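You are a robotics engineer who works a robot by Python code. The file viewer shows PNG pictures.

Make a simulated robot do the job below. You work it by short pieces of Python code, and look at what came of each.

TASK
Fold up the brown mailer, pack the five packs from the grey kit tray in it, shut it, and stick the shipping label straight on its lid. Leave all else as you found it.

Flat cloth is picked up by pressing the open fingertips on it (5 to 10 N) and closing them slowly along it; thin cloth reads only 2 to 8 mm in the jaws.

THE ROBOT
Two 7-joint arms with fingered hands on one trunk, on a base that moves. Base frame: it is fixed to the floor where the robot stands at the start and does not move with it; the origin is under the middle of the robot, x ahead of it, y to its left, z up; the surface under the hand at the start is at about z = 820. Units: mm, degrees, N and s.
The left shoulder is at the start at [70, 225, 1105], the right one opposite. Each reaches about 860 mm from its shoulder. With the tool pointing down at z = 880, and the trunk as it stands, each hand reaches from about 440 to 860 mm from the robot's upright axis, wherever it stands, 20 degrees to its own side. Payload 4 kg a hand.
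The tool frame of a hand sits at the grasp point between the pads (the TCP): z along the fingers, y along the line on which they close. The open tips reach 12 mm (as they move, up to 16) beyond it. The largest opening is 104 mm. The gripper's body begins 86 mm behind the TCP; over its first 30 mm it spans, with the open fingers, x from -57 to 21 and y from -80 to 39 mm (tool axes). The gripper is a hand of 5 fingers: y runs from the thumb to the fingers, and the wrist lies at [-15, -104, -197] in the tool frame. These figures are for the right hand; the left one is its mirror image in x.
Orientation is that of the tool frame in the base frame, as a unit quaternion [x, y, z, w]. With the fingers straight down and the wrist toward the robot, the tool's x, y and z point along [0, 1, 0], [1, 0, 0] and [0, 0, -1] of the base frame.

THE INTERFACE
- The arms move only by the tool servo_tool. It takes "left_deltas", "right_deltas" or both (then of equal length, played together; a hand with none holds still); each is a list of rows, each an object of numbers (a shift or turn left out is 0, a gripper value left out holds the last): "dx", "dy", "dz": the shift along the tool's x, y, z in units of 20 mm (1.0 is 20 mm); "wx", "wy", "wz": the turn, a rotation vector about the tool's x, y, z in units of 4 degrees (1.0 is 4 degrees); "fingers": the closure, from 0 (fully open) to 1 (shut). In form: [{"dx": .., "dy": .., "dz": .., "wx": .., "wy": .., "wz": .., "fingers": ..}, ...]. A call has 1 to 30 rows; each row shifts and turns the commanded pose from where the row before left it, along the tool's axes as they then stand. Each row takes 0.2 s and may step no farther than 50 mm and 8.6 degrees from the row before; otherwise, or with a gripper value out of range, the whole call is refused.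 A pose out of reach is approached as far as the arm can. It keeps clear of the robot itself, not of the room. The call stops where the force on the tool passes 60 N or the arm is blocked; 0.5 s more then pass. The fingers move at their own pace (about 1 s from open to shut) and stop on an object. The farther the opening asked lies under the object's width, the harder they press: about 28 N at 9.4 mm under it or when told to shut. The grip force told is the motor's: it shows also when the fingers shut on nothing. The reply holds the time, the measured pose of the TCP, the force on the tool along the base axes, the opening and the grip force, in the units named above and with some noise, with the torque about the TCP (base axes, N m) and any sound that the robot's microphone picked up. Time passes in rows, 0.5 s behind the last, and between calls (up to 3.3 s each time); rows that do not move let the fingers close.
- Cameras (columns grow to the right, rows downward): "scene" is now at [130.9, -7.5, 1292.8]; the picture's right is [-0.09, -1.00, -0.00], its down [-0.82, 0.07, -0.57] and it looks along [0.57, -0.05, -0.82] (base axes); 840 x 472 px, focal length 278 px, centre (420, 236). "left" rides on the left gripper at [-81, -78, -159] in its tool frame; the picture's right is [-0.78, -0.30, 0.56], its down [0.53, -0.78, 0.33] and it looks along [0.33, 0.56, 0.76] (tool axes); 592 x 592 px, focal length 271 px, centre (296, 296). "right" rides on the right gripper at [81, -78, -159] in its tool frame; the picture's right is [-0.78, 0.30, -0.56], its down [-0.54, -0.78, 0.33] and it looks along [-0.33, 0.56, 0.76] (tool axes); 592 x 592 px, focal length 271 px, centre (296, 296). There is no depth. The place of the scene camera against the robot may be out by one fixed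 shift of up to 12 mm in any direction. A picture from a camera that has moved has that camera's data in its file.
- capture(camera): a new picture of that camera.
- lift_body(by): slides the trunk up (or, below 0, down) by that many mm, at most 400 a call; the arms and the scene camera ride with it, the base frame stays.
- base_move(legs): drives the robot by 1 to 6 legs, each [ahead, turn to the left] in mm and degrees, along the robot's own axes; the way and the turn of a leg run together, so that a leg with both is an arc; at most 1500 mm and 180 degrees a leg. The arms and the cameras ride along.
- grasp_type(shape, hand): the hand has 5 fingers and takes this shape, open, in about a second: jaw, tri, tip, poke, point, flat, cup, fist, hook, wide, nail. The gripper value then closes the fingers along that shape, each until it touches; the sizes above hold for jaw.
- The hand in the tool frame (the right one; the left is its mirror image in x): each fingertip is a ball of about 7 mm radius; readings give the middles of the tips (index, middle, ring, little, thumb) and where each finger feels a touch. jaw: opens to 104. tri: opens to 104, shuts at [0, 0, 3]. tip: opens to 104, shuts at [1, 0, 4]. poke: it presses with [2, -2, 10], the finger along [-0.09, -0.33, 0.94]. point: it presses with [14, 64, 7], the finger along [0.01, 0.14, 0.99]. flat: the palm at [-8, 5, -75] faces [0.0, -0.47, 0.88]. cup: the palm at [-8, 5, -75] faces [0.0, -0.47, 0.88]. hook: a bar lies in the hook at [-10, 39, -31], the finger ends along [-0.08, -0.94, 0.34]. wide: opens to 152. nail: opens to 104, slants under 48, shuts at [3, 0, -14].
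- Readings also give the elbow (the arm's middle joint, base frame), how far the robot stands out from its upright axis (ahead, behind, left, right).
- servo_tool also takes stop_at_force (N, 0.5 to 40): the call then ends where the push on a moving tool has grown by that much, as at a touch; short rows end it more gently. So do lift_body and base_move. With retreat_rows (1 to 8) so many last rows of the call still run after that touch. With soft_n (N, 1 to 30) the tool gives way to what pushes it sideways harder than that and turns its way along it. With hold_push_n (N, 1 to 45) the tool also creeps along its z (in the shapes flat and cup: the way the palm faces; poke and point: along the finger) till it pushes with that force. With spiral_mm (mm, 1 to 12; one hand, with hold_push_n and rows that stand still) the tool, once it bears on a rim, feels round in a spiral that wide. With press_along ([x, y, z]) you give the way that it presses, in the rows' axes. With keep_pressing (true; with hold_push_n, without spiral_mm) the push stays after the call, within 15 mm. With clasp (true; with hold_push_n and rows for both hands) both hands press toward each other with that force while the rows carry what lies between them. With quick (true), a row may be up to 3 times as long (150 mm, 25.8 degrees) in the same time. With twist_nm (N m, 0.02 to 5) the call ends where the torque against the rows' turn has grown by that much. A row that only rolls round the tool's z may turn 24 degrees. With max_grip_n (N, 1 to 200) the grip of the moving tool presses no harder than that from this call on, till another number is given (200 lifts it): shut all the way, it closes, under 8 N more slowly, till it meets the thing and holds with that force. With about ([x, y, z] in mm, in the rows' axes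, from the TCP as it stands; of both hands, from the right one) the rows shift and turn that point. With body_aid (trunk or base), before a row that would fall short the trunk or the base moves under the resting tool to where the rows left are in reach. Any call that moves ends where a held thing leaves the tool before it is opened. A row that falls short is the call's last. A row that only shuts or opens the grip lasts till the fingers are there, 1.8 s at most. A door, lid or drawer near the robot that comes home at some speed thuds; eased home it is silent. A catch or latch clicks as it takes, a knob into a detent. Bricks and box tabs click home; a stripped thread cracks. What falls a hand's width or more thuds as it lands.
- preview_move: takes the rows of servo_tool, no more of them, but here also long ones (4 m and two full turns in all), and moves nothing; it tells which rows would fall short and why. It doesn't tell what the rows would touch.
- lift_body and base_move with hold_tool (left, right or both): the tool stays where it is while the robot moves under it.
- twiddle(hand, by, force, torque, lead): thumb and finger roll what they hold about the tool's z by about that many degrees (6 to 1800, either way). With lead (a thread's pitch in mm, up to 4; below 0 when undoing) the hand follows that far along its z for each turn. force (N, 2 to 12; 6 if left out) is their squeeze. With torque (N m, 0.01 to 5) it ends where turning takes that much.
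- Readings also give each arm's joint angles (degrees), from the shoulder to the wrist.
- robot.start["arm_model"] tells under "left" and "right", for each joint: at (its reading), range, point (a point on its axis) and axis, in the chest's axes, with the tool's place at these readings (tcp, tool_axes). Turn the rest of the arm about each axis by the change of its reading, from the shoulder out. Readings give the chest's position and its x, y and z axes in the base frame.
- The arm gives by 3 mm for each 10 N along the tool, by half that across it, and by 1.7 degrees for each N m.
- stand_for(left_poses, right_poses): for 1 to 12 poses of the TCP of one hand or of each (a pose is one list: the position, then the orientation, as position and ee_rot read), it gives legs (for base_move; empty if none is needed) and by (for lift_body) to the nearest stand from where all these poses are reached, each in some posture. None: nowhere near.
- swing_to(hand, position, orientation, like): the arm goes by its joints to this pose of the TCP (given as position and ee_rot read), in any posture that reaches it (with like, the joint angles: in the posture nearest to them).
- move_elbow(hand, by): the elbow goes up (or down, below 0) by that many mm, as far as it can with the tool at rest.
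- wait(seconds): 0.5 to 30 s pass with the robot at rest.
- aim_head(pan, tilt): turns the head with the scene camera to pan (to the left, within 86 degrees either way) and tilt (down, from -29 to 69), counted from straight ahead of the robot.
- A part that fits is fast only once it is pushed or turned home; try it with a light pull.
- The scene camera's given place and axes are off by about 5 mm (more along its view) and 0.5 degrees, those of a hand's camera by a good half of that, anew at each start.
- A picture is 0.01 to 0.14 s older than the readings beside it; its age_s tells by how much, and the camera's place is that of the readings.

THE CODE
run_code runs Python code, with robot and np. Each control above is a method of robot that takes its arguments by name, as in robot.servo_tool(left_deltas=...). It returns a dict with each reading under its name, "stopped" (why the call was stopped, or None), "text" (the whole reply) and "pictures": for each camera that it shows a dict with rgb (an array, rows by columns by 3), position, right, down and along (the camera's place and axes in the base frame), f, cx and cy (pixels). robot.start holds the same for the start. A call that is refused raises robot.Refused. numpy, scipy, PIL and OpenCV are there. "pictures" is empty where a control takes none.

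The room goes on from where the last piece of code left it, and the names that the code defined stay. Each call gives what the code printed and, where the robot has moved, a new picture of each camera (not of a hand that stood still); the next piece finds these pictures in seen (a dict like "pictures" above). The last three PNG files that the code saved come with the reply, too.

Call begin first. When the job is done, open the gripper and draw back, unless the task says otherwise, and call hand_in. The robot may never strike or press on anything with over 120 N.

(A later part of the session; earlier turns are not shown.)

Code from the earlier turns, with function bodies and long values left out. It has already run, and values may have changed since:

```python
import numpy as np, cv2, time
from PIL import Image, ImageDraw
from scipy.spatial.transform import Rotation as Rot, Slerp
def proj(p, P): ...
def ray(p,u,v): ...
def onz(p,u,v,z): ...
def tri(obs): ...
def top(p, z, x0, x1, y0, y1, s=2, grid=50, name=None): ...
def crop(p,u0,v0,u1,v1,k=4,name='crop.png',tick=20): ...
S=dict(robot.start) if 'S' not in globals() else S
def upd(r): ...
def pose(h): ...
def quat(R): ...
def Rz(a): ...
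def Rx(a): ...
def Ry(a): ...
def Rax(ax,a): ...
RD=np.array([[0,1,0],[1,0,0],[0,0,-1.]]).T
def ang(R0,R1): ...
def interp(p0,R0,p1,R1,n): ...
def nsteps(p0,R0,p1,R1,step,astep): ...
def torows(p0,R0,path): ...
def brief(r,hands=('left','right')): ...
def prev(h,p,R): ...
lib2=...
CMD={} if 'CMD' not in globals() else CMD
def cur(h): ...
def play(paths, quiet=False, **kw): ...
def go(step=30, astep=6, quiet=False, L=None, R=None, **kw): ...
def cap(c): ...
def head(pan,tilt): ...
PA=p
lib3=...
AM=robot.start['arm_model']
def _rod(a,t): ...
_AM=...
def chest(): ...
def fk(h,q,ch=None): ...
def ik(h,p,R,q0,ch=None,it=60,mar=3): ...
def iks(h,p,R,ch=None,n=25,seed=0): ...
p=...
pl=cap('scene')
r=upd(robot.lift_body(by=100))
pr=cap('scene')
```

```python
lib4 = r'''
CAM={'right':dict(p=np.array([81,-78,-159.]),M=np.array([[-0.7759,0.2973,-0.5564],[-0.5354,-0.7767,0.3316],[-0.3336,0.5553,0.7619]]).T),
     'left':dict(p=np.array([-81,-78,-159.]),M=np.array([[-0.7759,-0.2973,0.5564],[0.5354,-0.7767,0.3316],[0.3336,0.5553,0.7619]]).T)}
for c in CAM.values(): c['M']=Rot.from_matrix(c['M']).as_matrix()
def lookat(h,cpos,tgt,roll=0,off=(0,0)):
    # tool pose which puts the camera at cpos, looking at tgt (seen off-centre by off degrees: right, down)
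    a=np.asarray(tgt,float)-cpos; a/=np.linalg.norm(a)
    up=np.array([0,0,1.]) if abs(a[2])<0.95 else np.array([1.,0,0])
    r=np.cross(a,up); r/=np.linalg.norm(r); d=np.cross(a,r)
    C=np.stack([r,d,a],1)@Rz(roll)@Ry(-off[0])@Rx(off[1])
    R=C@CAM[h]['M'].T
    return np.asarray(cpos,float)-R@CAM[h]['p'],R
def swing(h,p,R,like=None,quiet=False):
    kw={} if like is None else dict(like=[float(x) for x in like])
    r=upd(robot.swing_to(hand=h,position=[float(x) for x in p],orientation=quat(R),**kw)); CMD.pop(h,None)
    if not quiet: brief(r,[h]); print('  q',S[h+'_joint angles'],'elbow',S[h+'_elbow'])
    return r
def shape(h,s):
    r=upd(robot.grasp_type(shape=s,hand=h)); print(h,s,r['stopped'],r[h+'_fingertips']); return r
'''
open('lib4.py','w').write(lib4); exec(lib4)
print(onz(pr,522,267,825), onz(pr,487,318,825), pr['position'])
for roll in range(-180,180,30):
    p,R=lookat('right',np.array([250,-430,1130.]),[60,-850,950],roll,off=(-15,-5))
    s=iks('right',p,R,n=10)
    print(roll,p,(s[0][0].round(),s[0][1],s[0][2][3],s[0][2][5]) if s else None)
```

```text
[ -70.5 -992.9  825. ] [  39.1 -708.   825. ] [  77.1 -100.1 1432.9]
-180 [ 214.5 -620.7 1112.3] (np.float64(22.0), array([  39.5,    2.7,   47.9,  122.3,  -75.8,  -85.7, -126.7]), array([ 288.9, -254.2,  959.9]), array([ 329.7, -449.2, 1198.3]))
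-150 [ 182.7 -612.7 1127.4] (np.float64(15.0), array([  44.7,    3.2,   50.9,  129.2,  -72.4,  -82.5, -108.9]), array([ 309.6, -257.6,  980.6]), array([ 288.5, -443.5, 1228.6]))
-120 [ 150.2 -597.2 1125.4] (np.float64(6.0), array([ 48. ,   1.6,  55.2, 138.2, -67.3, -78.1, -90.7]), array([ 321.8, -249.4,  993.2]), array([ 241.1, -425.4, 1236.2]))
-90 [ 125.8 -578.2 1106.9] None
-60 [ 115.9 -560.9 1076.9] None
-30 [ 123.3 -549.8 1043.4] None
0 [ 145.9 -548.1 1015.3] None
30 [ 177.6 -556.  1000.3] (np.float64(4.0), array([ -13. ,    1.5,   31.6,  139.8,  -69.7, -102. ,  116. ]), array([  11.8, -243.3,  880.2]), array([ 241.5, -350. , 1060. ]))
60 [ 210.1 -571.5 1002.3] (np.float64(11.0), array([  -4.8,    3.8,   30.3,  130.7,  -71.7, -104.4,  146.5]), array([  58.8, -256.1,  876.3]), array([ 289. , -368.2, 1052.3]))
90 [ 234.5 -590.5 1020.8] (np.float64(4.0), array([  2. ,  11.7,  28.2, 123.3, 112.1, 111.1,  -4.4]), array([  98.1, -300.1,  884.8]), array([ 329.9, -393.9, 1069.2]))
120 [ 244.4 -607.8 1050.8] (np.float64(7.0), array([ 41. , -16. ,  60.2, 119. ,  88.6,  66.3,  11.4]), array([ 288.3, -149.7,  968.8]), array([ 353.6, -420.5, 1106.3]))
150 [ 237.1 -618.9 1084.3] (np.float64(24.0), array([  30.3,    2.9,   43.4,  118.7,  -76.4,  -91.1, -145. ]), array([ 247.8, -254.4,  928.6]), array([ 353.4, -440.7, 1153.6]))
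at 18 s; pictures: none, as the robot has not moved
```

```python
Rt=Rz(10)@Ry(-45)@RD
s=iks('right',[560,-200,1080],Rt,n=30)
for a in s[:10]: print(round(a[0]),a[1],a[2][3],a[2][5])
```

```text
11 [ 16.5  -9.   10.9 133.3  16.8 -70.9 -20.2] [ 181.2 -176.2  897.7] [ 352.4 -251.8 1145.6]
11 [ 14.7  18.5  -3.2 133.3  15.2 -62.6  10.3] [ 168.2 -327.4  907.2] [ 352.4 -251.8 1145.7]
11 [ 15.2  23.7  -6.  133.3  14.3 -61.2  16.4] [ 167.8 -354.8  918. ] [ 352.4 -251.8 1145.7]
11 [ 14.6  15.7  -1.7 133.3  15.6 -63.4   7.1] [ 168.7 -312.5  902.6] [ 352.4 -251.8 1145.7]
11 [ 14.5  10.5   0.9 133.3  16.2 -64.9   1.2] [ 170.2 -284.2  896.1] [ 352.4 -251.8 1145.7]
11 [ 15.1   1.    5.7 133.3  16.8 -67.8  -9.3] [ 174.5 -231.5  891.8] [ 352.4 -251.8 1145.6]
11 [ 15.5  -2.9   7.7 133.3  16.9 -69.  -13.5] [ 176.8 -210.1  892.8] [ 352.4 -251.8 1145.6]
11 [ 31.7  57.1 -36.  133.3   4.2 -54.8  60.3] [ 182.3 -494.7 1052.9] [ 352.4 -251.8 1145.6]
11 [ 14.9   3.2   4.6 133.3  16.7 -67.1  -6.8] [ 173.2 -244.   892. ] [ 352.4 -251.8 1145.6]
11 [ 14.5  10.3   1.  133.3  16.2 -65.    1.1] [ 170.2 -283.4  896. ] [ 352.4 -251.8 1145.7]
at 18 s; pictures: none, as the robot has not moved
```

```python
r=upd(robot.lift_body(by=100)); CMD.clear(); brief(r)
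swing('right',[560,-200,1180],Rt,like=[14.7,18.5,-3.2,133.3,15.2,-62.6,10.3])
print(S['chest position'],S['trunk travel left (down, up)'])
head(-78,38); pr2=cap('scene'); crop(pr2,300,100,560,330,4,'a.png')
```

```text
t=19.3 stop=None
  l p=[428.2, 560.6, 1290.0] F=[0.5, 0.0, 0.1] T=[0.01, 0.0, 0.03] op=103.7 gf=0.1
  r p=[521.9, -102.2, 1178.5] F=[0.0, -0.3, -0.1] T=[0.02, 0.02, -0.04] op=103.7 gf=0.1
t=23.5 stop=None
  r p=[559.4, -199.1, 1179.6] F=[0.4, 1.1, 0.0] T=[-0.04, 0.01, 0.0] op=103.7 gf=0.0
  q [53.4, 65.9, -62.2, 133.5, -0.8, -54.9, 77.8] elbow [196.3, -517.3, 1220.6]
[-0.4, 0.4, 1306.3] [-800.0, 140.0]
at 25 s; pictures: scene, right, left, a.png
```

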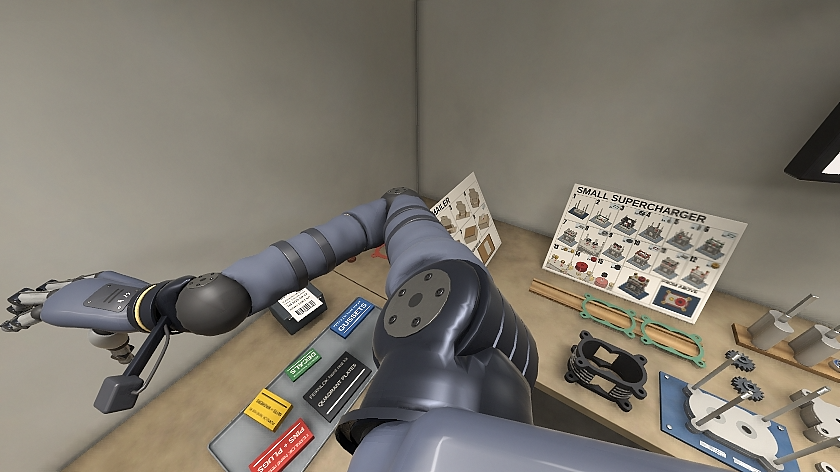

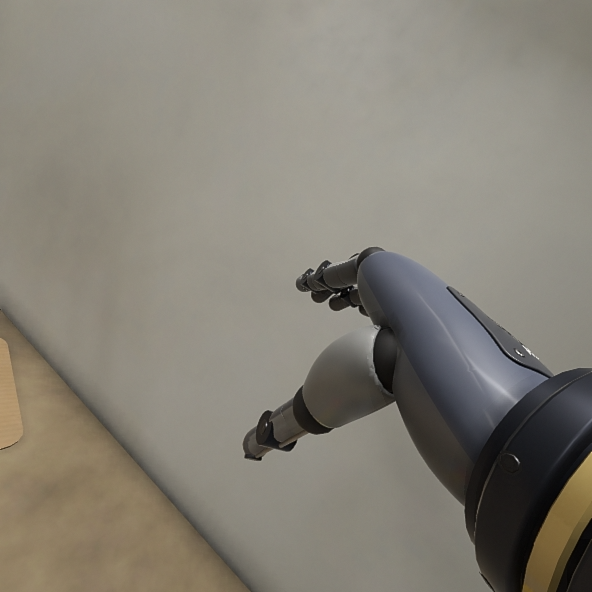

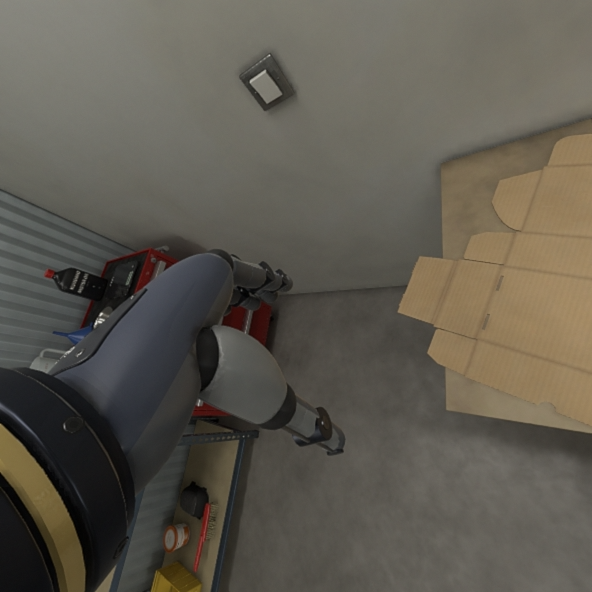

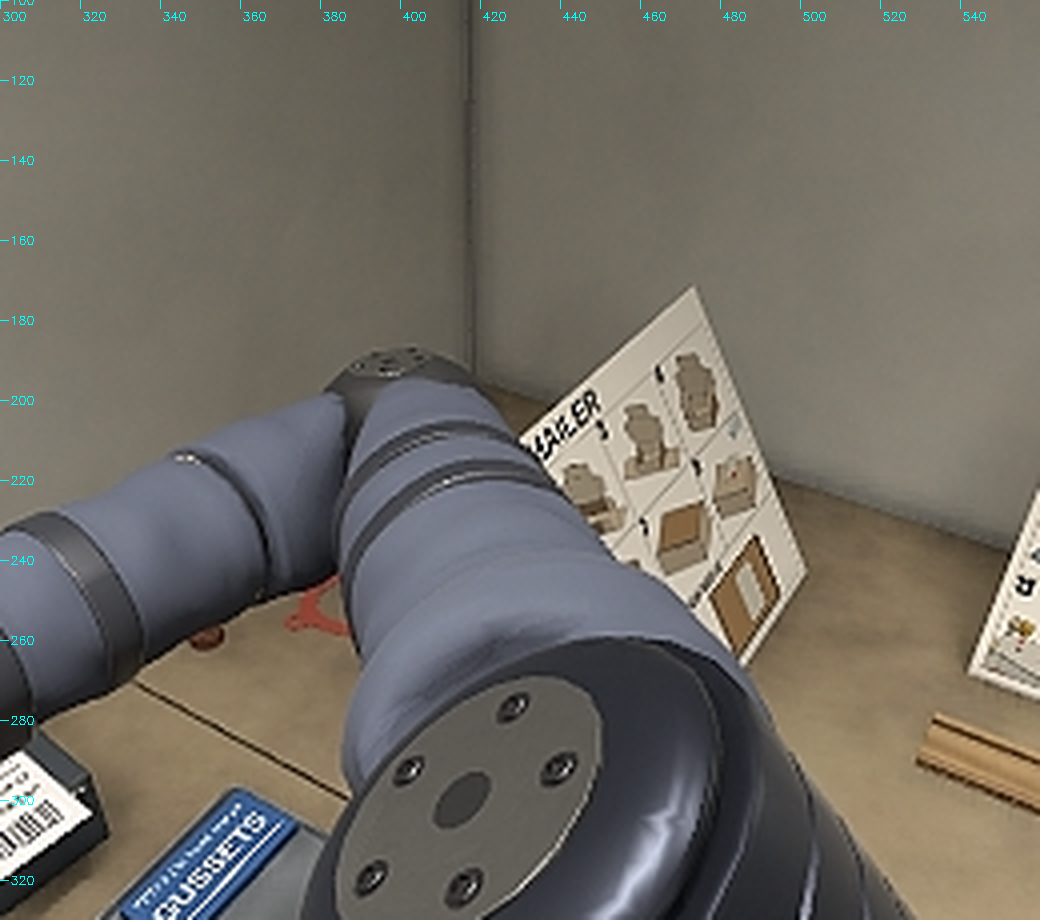

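```python
print(tri([(pr,491,190),(pr2,473.5,172)]), tri([(pr,522,267),(pr2,501.5,243)]))
for cp in ([-60,-560,1260.],[0,-560,1260.]):
  for roll in range(-180,180,30):
    p,R=lookat('right',np.array(cp),[20,-850,950],roll,off=(-20,-10))
    s=iks('right',p,R,n=10)
    print(roll,p,(s[0][0].round(),s[0][1],s[0][2][3],s[0][2][5]) if s else None)
```

```text
(array([   75.4, -1007.5,  1102.4]), [array([0.1, 0. ]), array([-0.1, -0. ])]) (array([ -62.6, -950.6,  854. ]), [array([-0.3, -0.1]), array([0.2, 0.1])])
-180 [  42.8 -706.8 1183.9] (np.float64(18.0), array([ -47.2,   26.9,  102.1,  126. ,   52.4,  -97.3, -120.1]), array([-142.6, -391.3, 1115.4]), array([  13.8, -544.9, 1335.6]))
-150 [   6.2 -732.5 1198.5] (np.float64(16.0), array([-43.5,  31.4, 108.7, 117.7,  51.4, -99.2, -99.9]), array([-122.1, -412.7, 1113.7]), array([ -17.4, -575.9, 1356.5]))
-120 [ -39.7 -742.9 1196.4] (np.float64(15.0), array([-40.5,  32.9, 115.5, 111. ,  49.1, -99.7, -80.8]), array([-110.4, -419. , 1108.8]), array([ -62.4, -593.3, 1361.4]))
-90 [ -82.4 -735.3 1178.3] (np.float64(14.0), array([ -35.8,   32.4,  121.9,  107.3,   45. , -100.8,  -62.4]), array([ -96.4, -415.6, 1093.8]), array([-109.4, -592.9, 1348.7]))
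-60 [-110.6 -711.7 1148.9] (np.float64(13.0), array([  86.5,   70.2,   89.6,  107.5,  -41. , -101.9, -119.9]), array([ 162.7, -541.6, 1301. ]), array([-145.6, -574.4, 1322. ]))
-30 [-116.7 -678.4 1116.2] (np.float64(25.0), array([ -39.1,  112.1, -122.1,  111.5,  125.9,   85.9,   68.1]), array([ 129.7, -536.5, 1397.4]), array([-161.2, -542.9, 1288.6]))
0 [ -99.1 -644.4 1088.9] (np.float64(26.0), array([-36.9,   5.8, 119.3, 118.3,  49.9, -88.4,  24. ]), array([-134.5, -275.1, 1051.2]), array([-152.5, -507. , 1257.2]))
30 [ -62.4 -618.7 1074.3] (np.float64(17.0), array([-31.4,   0.4, 116.8, 126.6,  45.9, -91. ,  55. ]), array([-110. , -244.5, 1029.5]), array([-121.4, -476.1, 1236.3]))
60 [ -16.6 -608.3 1076.4] (np.float64(10.0), array([-23.8,   0.1, 113.8, 134.3,  39.4, -98.1,  86.1]), array([ -70.7, -243.3, 1007.6]), array([ -76.4, -458.5, 1231.6]))
90 [  26.2 -615.9 1094.6] (np.float64(5.0), array([ -24.6,    2.8,  105.6,  139. ,   36.8, -102.4,  125.5]), array([ -72. , -259.7, 1009.7]), array([ -29.4, -459.1, 1244.2]))
120 [  54.4 -639.5 1123.9] (np.float64(5.0), array([ -33.9,   10.5,   97.7,  138.9, -139. ,  102.4,   -8.9]), array([-111.5, -304. , 1041.5]), array([   6.9, -477.3, 1270.6]))
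150 [  60.5 -672.8 1156.6] (np.float64(10.0), array([ -48.8,   19.5,   96.5,  133.8,   50.4,  -95.3, -145.4]), array([-160.8, -353.5, 1107.5]), array([  22.6, -509. , 1304.3]))
-180 [  71.5 -723.  1181. ] (np.float64(15.0), array([ -49.5,   35.2,   93.7,  123.6,   42.9,  -99.6, -102.1]), array([-127.6, -430.9, 1139.8]), array([  75.4, -561. , 1335.7]))
-150 [  30.5 -741.2 1195.3] (np.float64(14.0), array([ -44.7,   36.5,  100.8,  117.6,   41.2, -100.5,  -83.9]), array([-111.5, -436.4, 1128.7]), array([  38.7, -585.7, 1356.1]))
-120 [ -16.5 -742.2 1193.3] (np.float64(14.0), array([  69. ,   49.6,   85.9,  114.2,  -38.7, -100.8, -147.4]), array([ 255.6, -488.6, 1236.6]), array([  -9. , -593.9, 1360.7]))
-90 [ -56.9 -726.  1175.5] (np.float64(18.0), array([  78. ,   55.5,   87.2,  113.9,  -40.8,  -96.5, -128.9]), array([ 236.5, -507.7, 1272.1]), array([ -54.9, -583.9, 1348.3]))
-60 [ -79.9 -696.7 1146.6] (np.float64(21.0), array([  82.4,   59.3,   91. ,  117. ,  -40.8,  -94.1, -109.5]), array([ 219.4, -518.5, 1286.3]), array([ -86.7, -558.1, 1322.2]))
-30 [ -79.3 -662.3 1114.5] (np.float64(21.0), array([ 82.3,  60.2,  97.7, 122.7, -38.9, -93. , -88.3]), array([ 214.7, -520.6, 1284.3]), array([ -95.9, -523.6, 1289.3]))
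0 [ -55.3 -632.  1087.7] (np.float64(14.0), array([-42. ,   2.4, 107. , 129.8,  38.9, -87.8,  49.3]), array([-154.7, -257.5, 1065.7]), array([ -80.1, -489.5, 1258.4]))
30 [ -14.3 -613.9 1073.4] (np.float64(7.0), array([-30.4,   0.6, 104.7, 136.5,  29.8, -95.2,  75.4]), array([-101.6, -247.1, 1024.4]), array([ -43.5, -465.1, 1238. ]))
60 [  32.7 -612.8 1075.4] (np.float64(3.0), array([ -28.2,    1.6,   95.8,  140.9,   23.8, -100. ,  111.5]), array([ -87.8, -253.6, 1017. ]), array([   4.1, -456.9, 1233.3]))
90 [  73.2 -629.1 1093.3] (np.float64(3.0), array([ -39.2,   10.2,   84.3,  141. , -152.7,  101.4,  -19.3]), array([-131.9, -302.3, 1056.1]), array([  49.7, -468.3, 1245.8]))
120 [  96.1 -658.3 1122.1] (np.float64(7.0), array([  43.5,   18.2,   93.5,  137.3,  -29.8, -106. ,  110.7]), array([ 280.2, -346.4, 1082.6]), array([  81.8, -492.6, 1271.8]))
150 [  95.5 -692.7 1154.2] (np.float64(11.0), array([ -43.6,   30.7,   86.4,  130.7,   37. , -104.1, -130.1]), array([-118.1, -409.9, 1107.3]), array([  91.1, -527.2, 1304.7]))
at 25 s; pictures: none, as the robot has not moved
```

```python
p,R=lookat('right',np.array([-10,-540,1310.]),[60,-820,960],-60,off=(-20,-10))
print(p, iks('right',p,R,n=10)[0])
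pm=np.array([330,-600,1230.]); Rm=interp(*pose('right'),p,R,2)[0][1]
print(iks('right',pm,Rm,n=10)[:1])
swing('right',pm,Rm)
swing('right',p,R,like=[82.4,59.3,91.,117.,-40.8,-94.1,-109.5])
pg=cap('right'); crop(pg,0,0,592,592,2,'a.png')
```

```text
[ -66.5 -681.3 1188.5] (np.float64(11.18579676273005), array([  94.2,   61.4,   75.4,  115.2,  -51.3, -103.8, -116. ]), array([[  69.6, -154.3, 1306.4],
       [  69.6, -224.3, 1306.4],
       [ 116.9, -311.3, 1309.9],
       [ 210. , -523.3, 1322. ],
       [ 113.3, -547.6, 1339.7],
       [ -94.7, -557.2, 1372.6],
       [ -85.8, -594.8, 1333.3]]))
[(np.float64(16.515768097023482), array([  89.5,  130.5,  -76.3,  124.7, -108.2,   46.5, -152.4]), array([[  69.6, -154.3, 1306.4],
       [  69.6, -224.3, 1306.4],
       [   5.3, -299.6, 1307. ],
       [-129.9, -488. , 1312.9],
       [ -35. , -516.2, 1334.1],
       [ 171.3, -534.5, 1373.5],
       [ 213.5, -555.9, 1345.4]]))]
t=27.4 stop=None
  r p=[330.5, -599.3, 1229.4] F=[-0.1, -0.9, -0.4] T=[-0.04, 0.03, -0.02] op=103.7 gf=0.2
  q [79.5, 132.4, -72.7, 124.8, 73.0, -39.9, 30.9] elbow [-133.1, -485.1, 1350.6]
Traceback (most recent call last):
  File "code11", line 7, in <module>
    swing('right',p,R,like=[82.4,59.3,91.,117.,-40.8,-94.1,-109.5])
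    ~~~~~^^^^^^^^^^^^^^^^^^^^^^^^^^^^^^^^^^^^^^^^^^^^^^^^^^^^^^^^^^
Refused: it found no way there; nothing moved
at 27 s; pictures: scene, right
```

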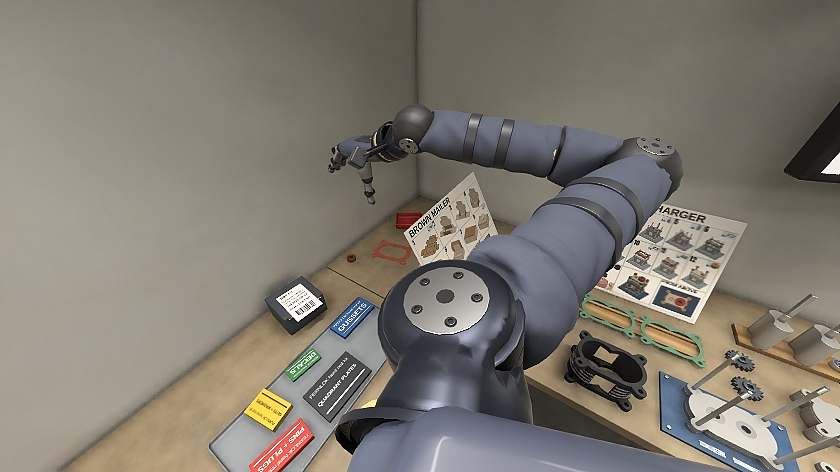

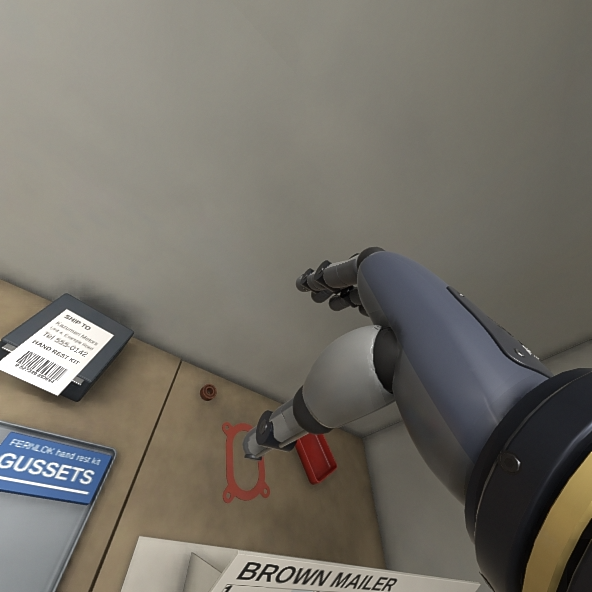

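```python
def follow(h,path,q0=None,ch=None):
    q=np.array(S[h+'_joint angles'] if q0 is None else q0); worst=0; mm=1e9; m=_AM[h]
    for it in path:
        q,ep,ea,pts=ik(h,it[0],it[1],q,ch,mar=1); worst=max(worst,ep+3*ea); mm=min(mm,(q-m['rng'][:,0]).min(),(m['rng'][:,1]-q).min())
    return worst,mm,q,pts
p0,R0=pose('right')
for cp in ([20,-560,1310.],[-40,-620,1300.],[-80,-680,1290.]):
  for roll in range(-120,61,30):
    p,R=lookat('right',np.array(cp),[70,-800,980],roll,off=(-25,0))
    w,mm,q,pts=follow('right',interp(p0,R0,p,R,12))
    if w<5: print(cp,roll,p,round(mm),q,pts[3])
```

```text
[20, -560, 1310.0] -120 [  63.7 -727.7 1221.1] 1 [101.9 146.  -70.4 110.2  77.6 -78.6 -54. ] [-188.5 -425.8 1259.3]
[20, -560, 1310.0] -90 [  19.3 -731.  1216.8] 1 [123.2 146.  -66.3 110.   62.8 -90.9 -37.7] [-154.5 -425.4 1169.5]
[20, -560, 1310.0] -60 [ -19.2 -715.8 1199.9] 1 [ 143.6  146.   -61.8  113.9   45.8 -102.2  -24.4] [ -93.9 -424.8 1100.3]
[20, -560, 1310.0] -30 [ -41.5 -686.2 1175. ] 1 [ 162.4  146.   -58.7  121.    27.6 -110.9  -13.3] [ -19.4 -424.4 1058.4]
[-40, -620, 1300.0] -120 [  54.8 -758.7 1201.6] 1 [ 92.  146.  -74.6  94.5 101.  -70.3 -85.8] [-192.6 -426.1 1303.2]
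[-40, -620, 1300.0] -90 [  14.1 -776.6 1197.6] 1 [105.1 145.9 -70.8  89.4  90.2 -75.4 -63.3] [-185.  -426.4 1244.7]
[-40, -620, 1300.0] -60 [ -27.8 -774.4 1182. ] 1 [123.6 145.7 -63.8  89.5  71.8 -85.9 -41.7] [-153.3 -426.3 1168.9]
[-40, -620, 1300.0] -30 [ -59.5 -752.9 1159. ] 1 [141.8 145.6 -56.8  94.9  52.  -97.1 -23. ] [-101.  -426.  1107.4]
[-40, -620, 1300.0] 0 [ -72.5 -717.7 1134.7] 1 [ 159.5  144.5  -52.1  104.    31.7 -108.1   -7.4] [ -32.2 -430.  1068.1]
[-80, -680, 1290.0] -120 [  54.2 -776.3 1186.9] 5 [  91.6  140.3  -76.2   79.4  112.9  -79.2 -114.1] [-171.4 -451.3 1305. ]
[-80, -680, 1290.0] -90 [  21.9 -807.  1183.1] 3 [ 92.4 138.9 -76.7  68.6 115.1 -75.3 -94.3] [-165.5 -457.3 1301.9]
[-80, -680, 1290.0] -60 [ -18.5 -819.  1168.2] 1 [ 98.2 140.1 -75.9  63.5 109.4 -73.1 -70.9] [-168.9 -452.  1277.4]
[-80, -680, 1290.0] -30 [ -56.2 -809.1 1146.2] 1 [117.9 141.3 -64.8  66.1  82.1 -82.6 -43. ] [-151.4 -446.  1199.3]
[-80, -680, 1290.0] 0 [ -81.  -780.  1122.9] 1 [136.2 142.6 -55.3  75.3  57.1 -94.3 -18.5] [-112.6 -439.1 1133. ]
[-80, -680, 1290.0] 30 [ -86.2 -739.6 1104.7] 1 [ 153.1  142.5  -49.6   87.9   35.  -107.2    2.3] [ -55.6 -438.7 1087.7]
at 27 s; pictures: none, as the robot has not moved
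```

```python
p,R=lookat('right',np.array([-50,-640,1300.]),[70,-800,980],-90,off=(-25,0))
print(p); go(R=(p,R)); print(S['right_joint angles'],S['right_elbow'])
pg=cap('right'); crop(pg,0,0,592,592,2,'a.png')
```

```text
[  17.1 -788.7 1193.7]
t=30.5 stop=None
  r p=[18.2, -791.8, 1194.6] F=[0.2, 0.1, -0.7] T=[0.02, 0.0, -0.02] op=103.7 gf=0.1
  right joints allow a turn about the tool's z of: [160.0, -120.0]
[90.9, 145.1, -76.3, 81.7, 108.0, -66.1, -74.0] [-190.4, -428.8, 1307.2]
at 30 s; pictures: scene, right, a.png
```

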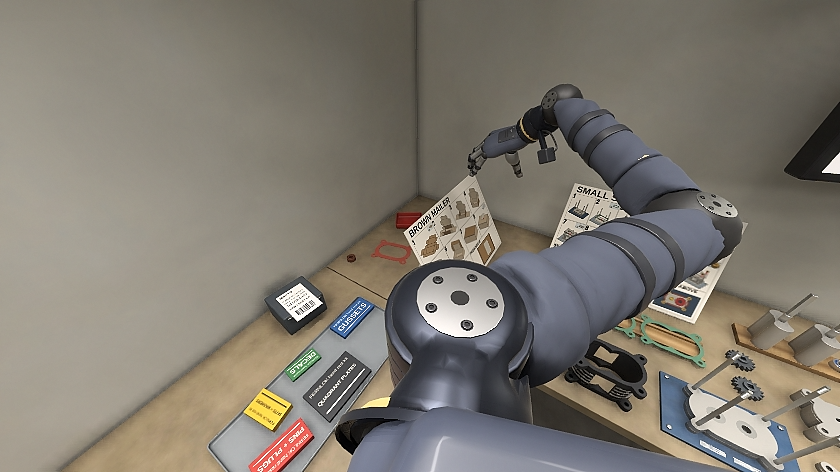

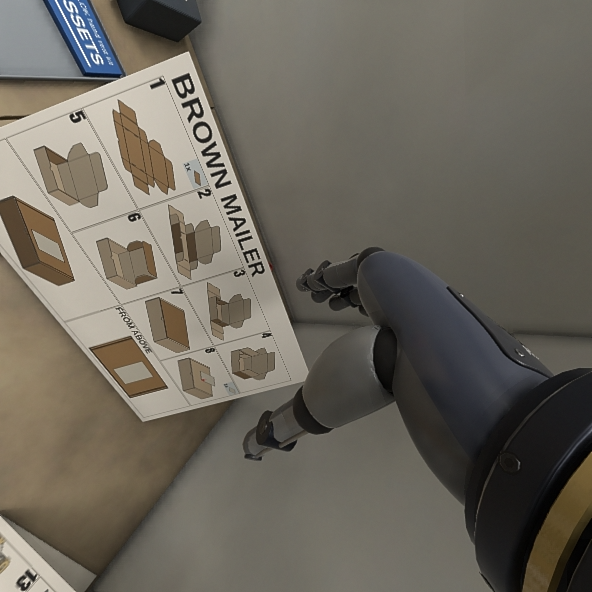

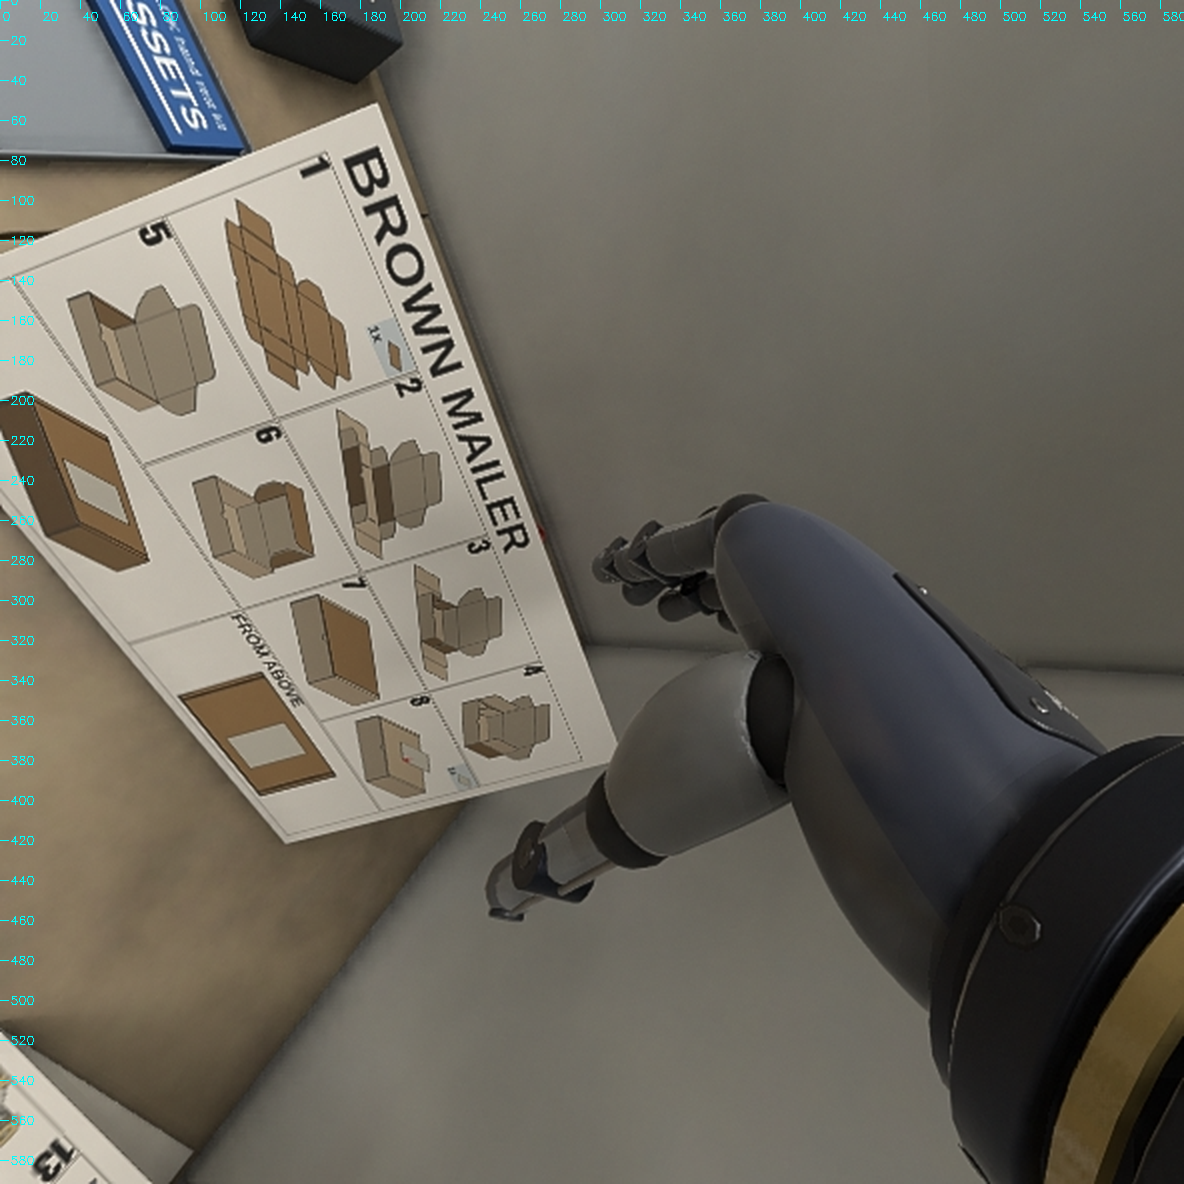

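```python
src=np.float32([[188,52],[312,378],[143,421],[-70,155]]); dst=np.float32([[0,0],[1500,0],[1500,1150],[0,1150]])
Hm=cv2.getPerspectiveTransform(src,dst)
Image.fromarray(cv2.warpPerspective(pg['rgb'],Hm,(1500,1150),flags=cv2.INTER_CUBIC)).save('a.png')
go(R=(p0+[0,0,20],R0))
swing('right',[500,-330,1200],Rz(10)@RD)
```

```text
t=33.6 stop=None
  r p=[329.1, -601.4, 1248.8] F=[0.9, 0.2, -0.1] T=[0.03, 0.0, 0.0] op=103.7 gf=0.0
  right joints allow a turn about the tool's z of: [140.0, -130.0]
t=36.3 stop=None
  r p=[500.2, -330.2, 1200.0] F=[0.8, -0.8, -1.1] T=[-0.01, 0.01, 0.01] op=103.7 gf=0.0
  q [58.2, 70.0, -34.0, 116.9, 73.2, -85.6, 28.3] elbow [184.1, -530.2, 1254.5]
at 36 s; pictures: scene, right, a.png
```

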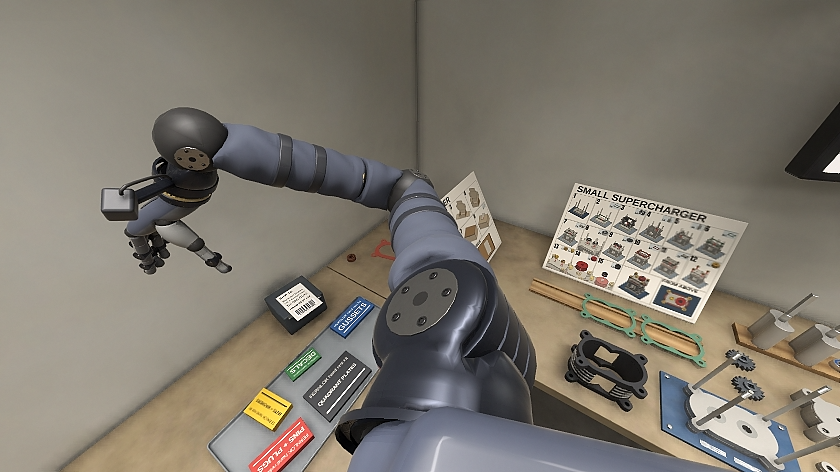

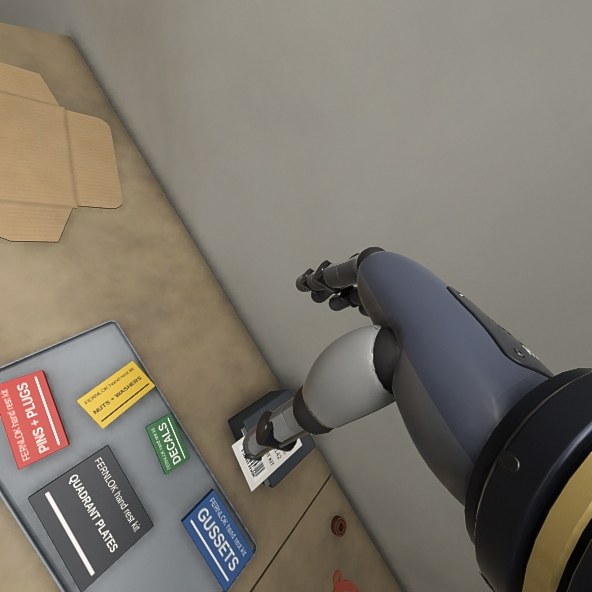

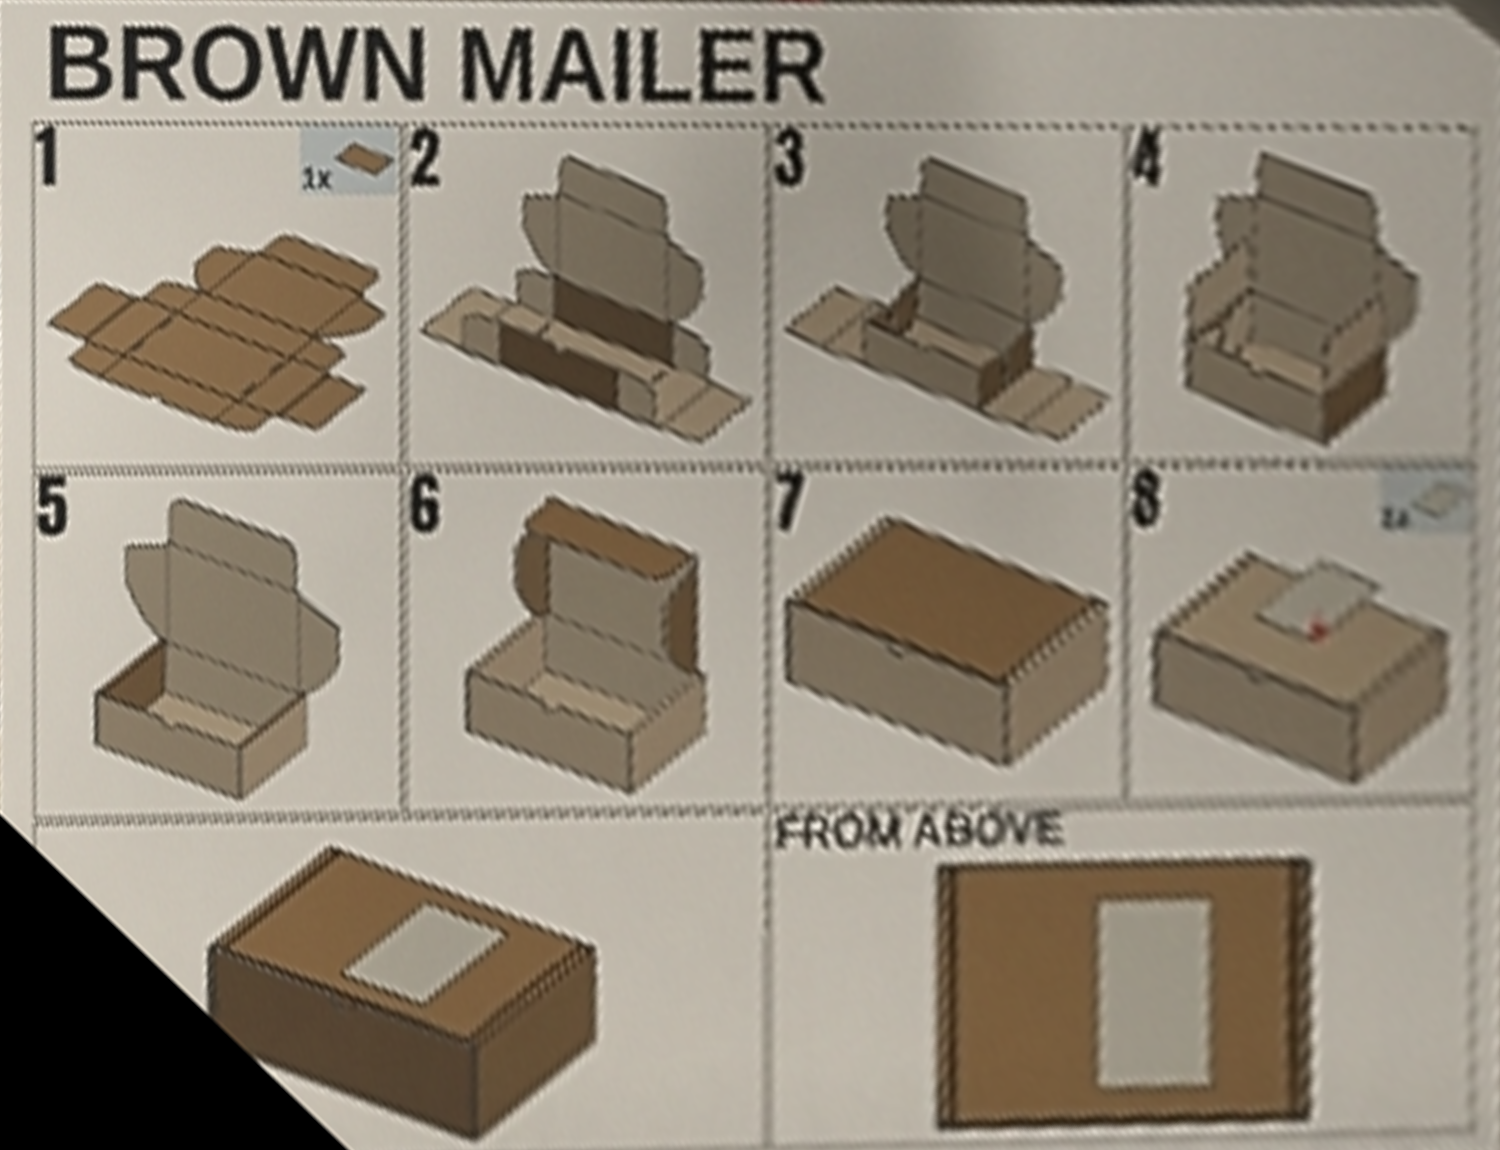

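```python
go(L=([470,300,1200],Rz(-10)@RD),R=([470,-300,1200],Rz(10)@RD))
print(S['left_joint angles'],S['right_joint angles'],S['stands out'])
head(86,35); pl=cap('scene')
top(pl,0,-1200,1200,-200,2000,s=0.45,grid=200,name='a.png')
# table edges from first left-camera picture and scene
print(onz(PA,295.5,182,820),onz(PA,472,97,820),onz(PA,497,470,820))
```

```text
t=38.8 stop=None
  l p=[472.7, 298.5, 1198.0] F=[-0.5, 0.1, 0.4] T=[0.04, 0.0, -0.02] op=103.7 gf=0.1
  r p=[469.9, -301.2, 1199.9] F=[0.1, -0.2, -0.8] T=[0.0, 0.01, -0.01] op=103.7 gf=0.1
  left joints allow a turn about the tool's z of: [200.0, -150.0] | right joints allow a turn about the tool's z of: [150.0, -200.0]
[68.1, 73.9, -46.4, 124.7, 74.9, -82.7, 36.9] [57.4, 71.3, -33.2, 125.2, 73.5, -86.6, 35.8] [551.0, 270.0, 613.0, 612.0]
[394.  543.4 820. ] [957.3 333.1 820. ] [134.4 -67.2 820. ]
at 42 s; pictures: scene, right, left, a.png
```

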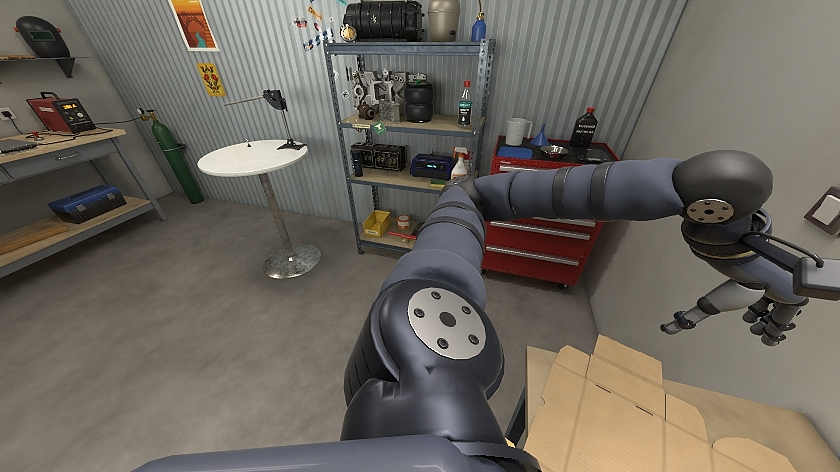

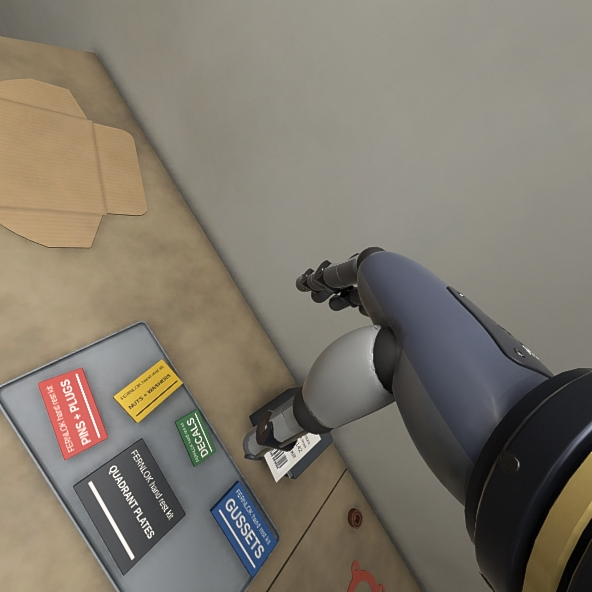

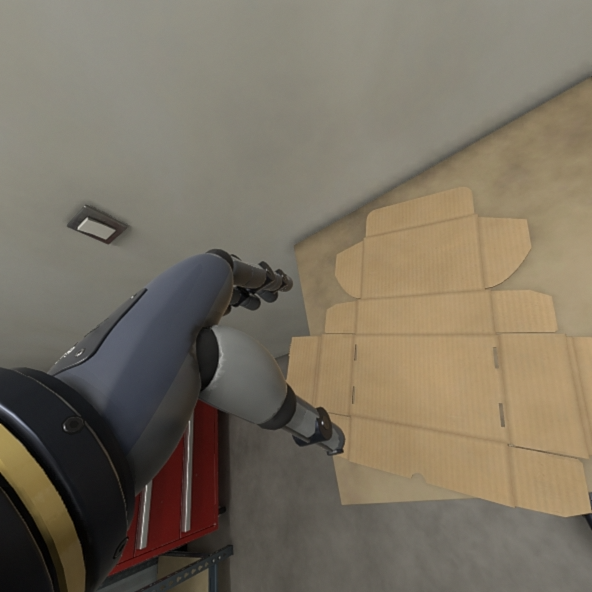

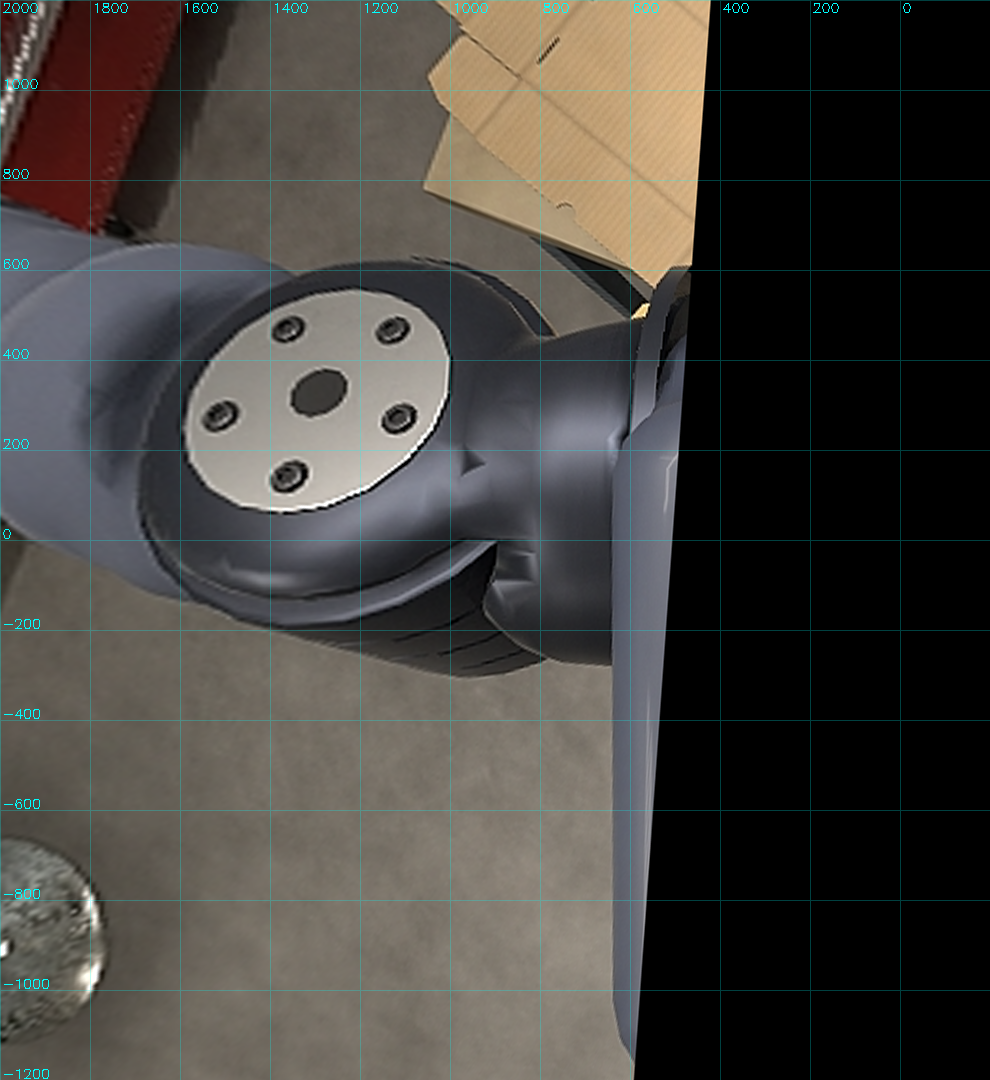

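```python
lib5 = r'''
class Frame:
    def __init__(s,o,yaw): s.o=np.array(o,float); s.yaw=yaw; s.R=Rz(yaw)
    def P(s,p): return s.o+np.asarray(p,float)@s.R.T
    def M(s,R): return s.R@R
    def ip(s,p): return (np.asarray(p,float)-s.o)@s.R
    def iM(s,R): return s.R.T@R
    def iv(s,v): return np.asarray(v,float)@s.R
    def cam(s,p):
        q=dict(p); q['position']=s.ip(p['position'])
        for k in('right','down','along'): q[k]=s.iv(p[k])
        return q
def drive(legs,**kw):
    r=upd(robot.base_move(legs=[[float(a),float(b)] for a,b in legs],**kw)); CMD.clear()
    print('drive',r['stopped'],r['robot x, y, heading']); return r
def lift(by,**kw):
    r=upd(robot.lift_body(by=float(by),**kw)); CMD.clear(); print('lift',r['stopped'],r['chest position']); return r
def wrap(a): return (a+180)%360-180
'''
open('lib5.py','w').write(lib5); exec(lib5)
T=Frame([394,543,820],-20.6)
drive([[-200,0]])
tg=T.P([-490,-260,0])[:2]; x,y,hd=S['robot x, y, heading']; d=tg-[x,y]; b=np.degrees(np.arctan2(d[1],d[0]))
print(tg,b,np.linalg.norm(d))
drive([[0,b-hd],[np.linalg.norm(d),0],[0,-20.6-b]])
x,y,hd=S['robot x, y, heading']; print(T.ip([x,y,0]))
head(0,50)
```

```text
drive None [-198.1, -0.2, -0.2]
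[-156.1  472. ] 84.92324853468621 474.08674537762215
drive None [-158.2, 472.9, -19.4]
[-492.2 -259.9 -820. ]
at 57 s; pictures: scene, right, left
```

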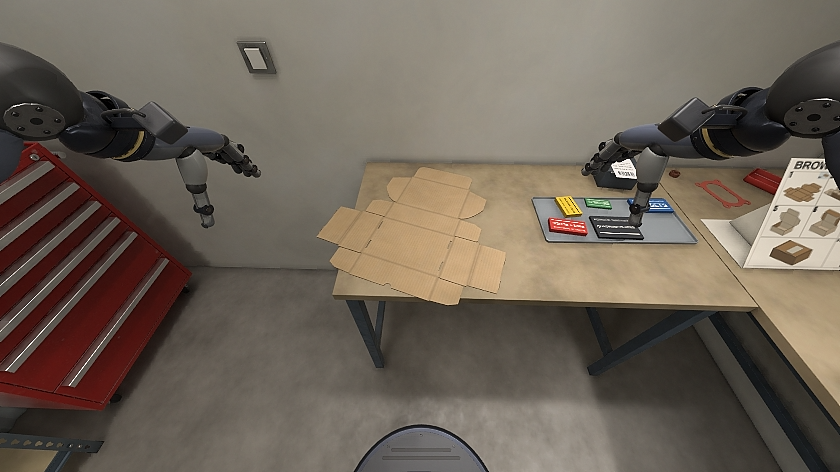

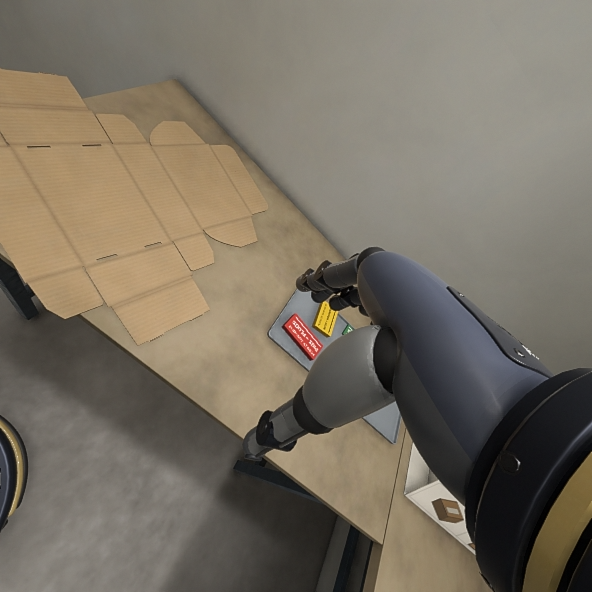

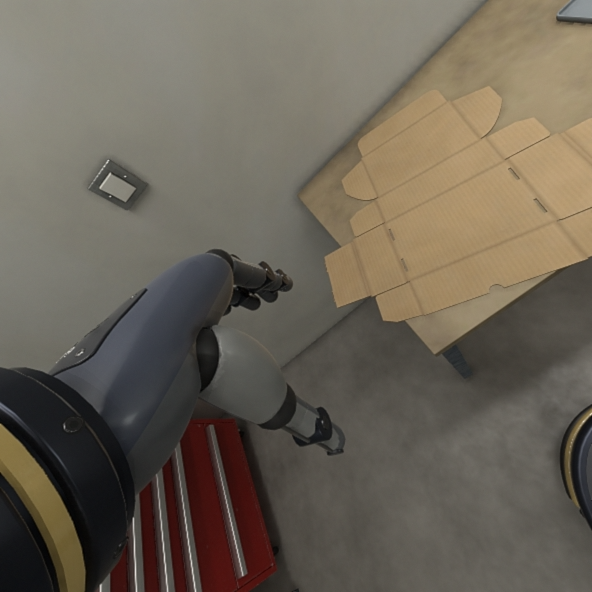

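```python
go(R=(T.P([40,-420,300]),T.M(RD)))
pr_,Rr_=pose('right')
tgt=pr_+Rr_@np.array([0,0,-70.])
for roll in range(-90,91,30):
    p,R=lookat('left',tgt+Rr_@np.array([330,0,0.]),tgt,roll,off=(15,-15))
    w,mm,q,pts=follow('left',interp(*pose('left'),p,R,12))
    print(roll,T.ip(p),round(w),round(mm),q,T.ip(pts[3]))
```

```text
t=58.4 stop=None
  r p=[284.5, 137.2, 1118.0] F=[0.6, -1.0, 0.0] T=[-0.04, 0.02, -0.02] op=103.7 gf=0.0
  right joints allow a turn about the tool's z of: [130.0, -220.0]
-90 [ -43.6 -259.   325.5] 0 22 [ 34.1  33.7 -44.7  96.4 130.7 -54.1  47.9] [-263.1  143.1  257.7]
-60 [ -10.8 -258.8  289.3] 0 21 [ 37.9  27.8 -43.9  83.2 129.2 -60.6  14.7] [-237.5  113.9  257. ]
-30 [  35.6 -258.7  274.4] 0 21 [ 44.2  22.1 -42.5  70.3 127.3 -65.9 -16.2] [-204.1   84.7  270.9]
0 [  83.4 -258.7  284.8] 0 20 [ 50.9  18.  -40.9  61.2 125.5 -69.  -44.6] [-174.6   63.6  294.9]
30 [ 119.5 -258.7  317.6] 0 20 [ 56.   16.8 -39.4  59.4 124.2 -68.9 -70. ] [-157.3   57.7  317.3]
60 [ 134.4 -258.9  364.1] 0 18 [ 58.2  18.8 -38.9  65.9 123.8 -65.7 -92.6] [-154.    69.   329.8]
90 [ 124.1 -259.1  411.8] 1 16 [  58.3   23.7  -40.2   77.7  125.2  -59.7 -114.8] [-162.1   95.   335. ]
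at 58 s; pictures: scene, right
```

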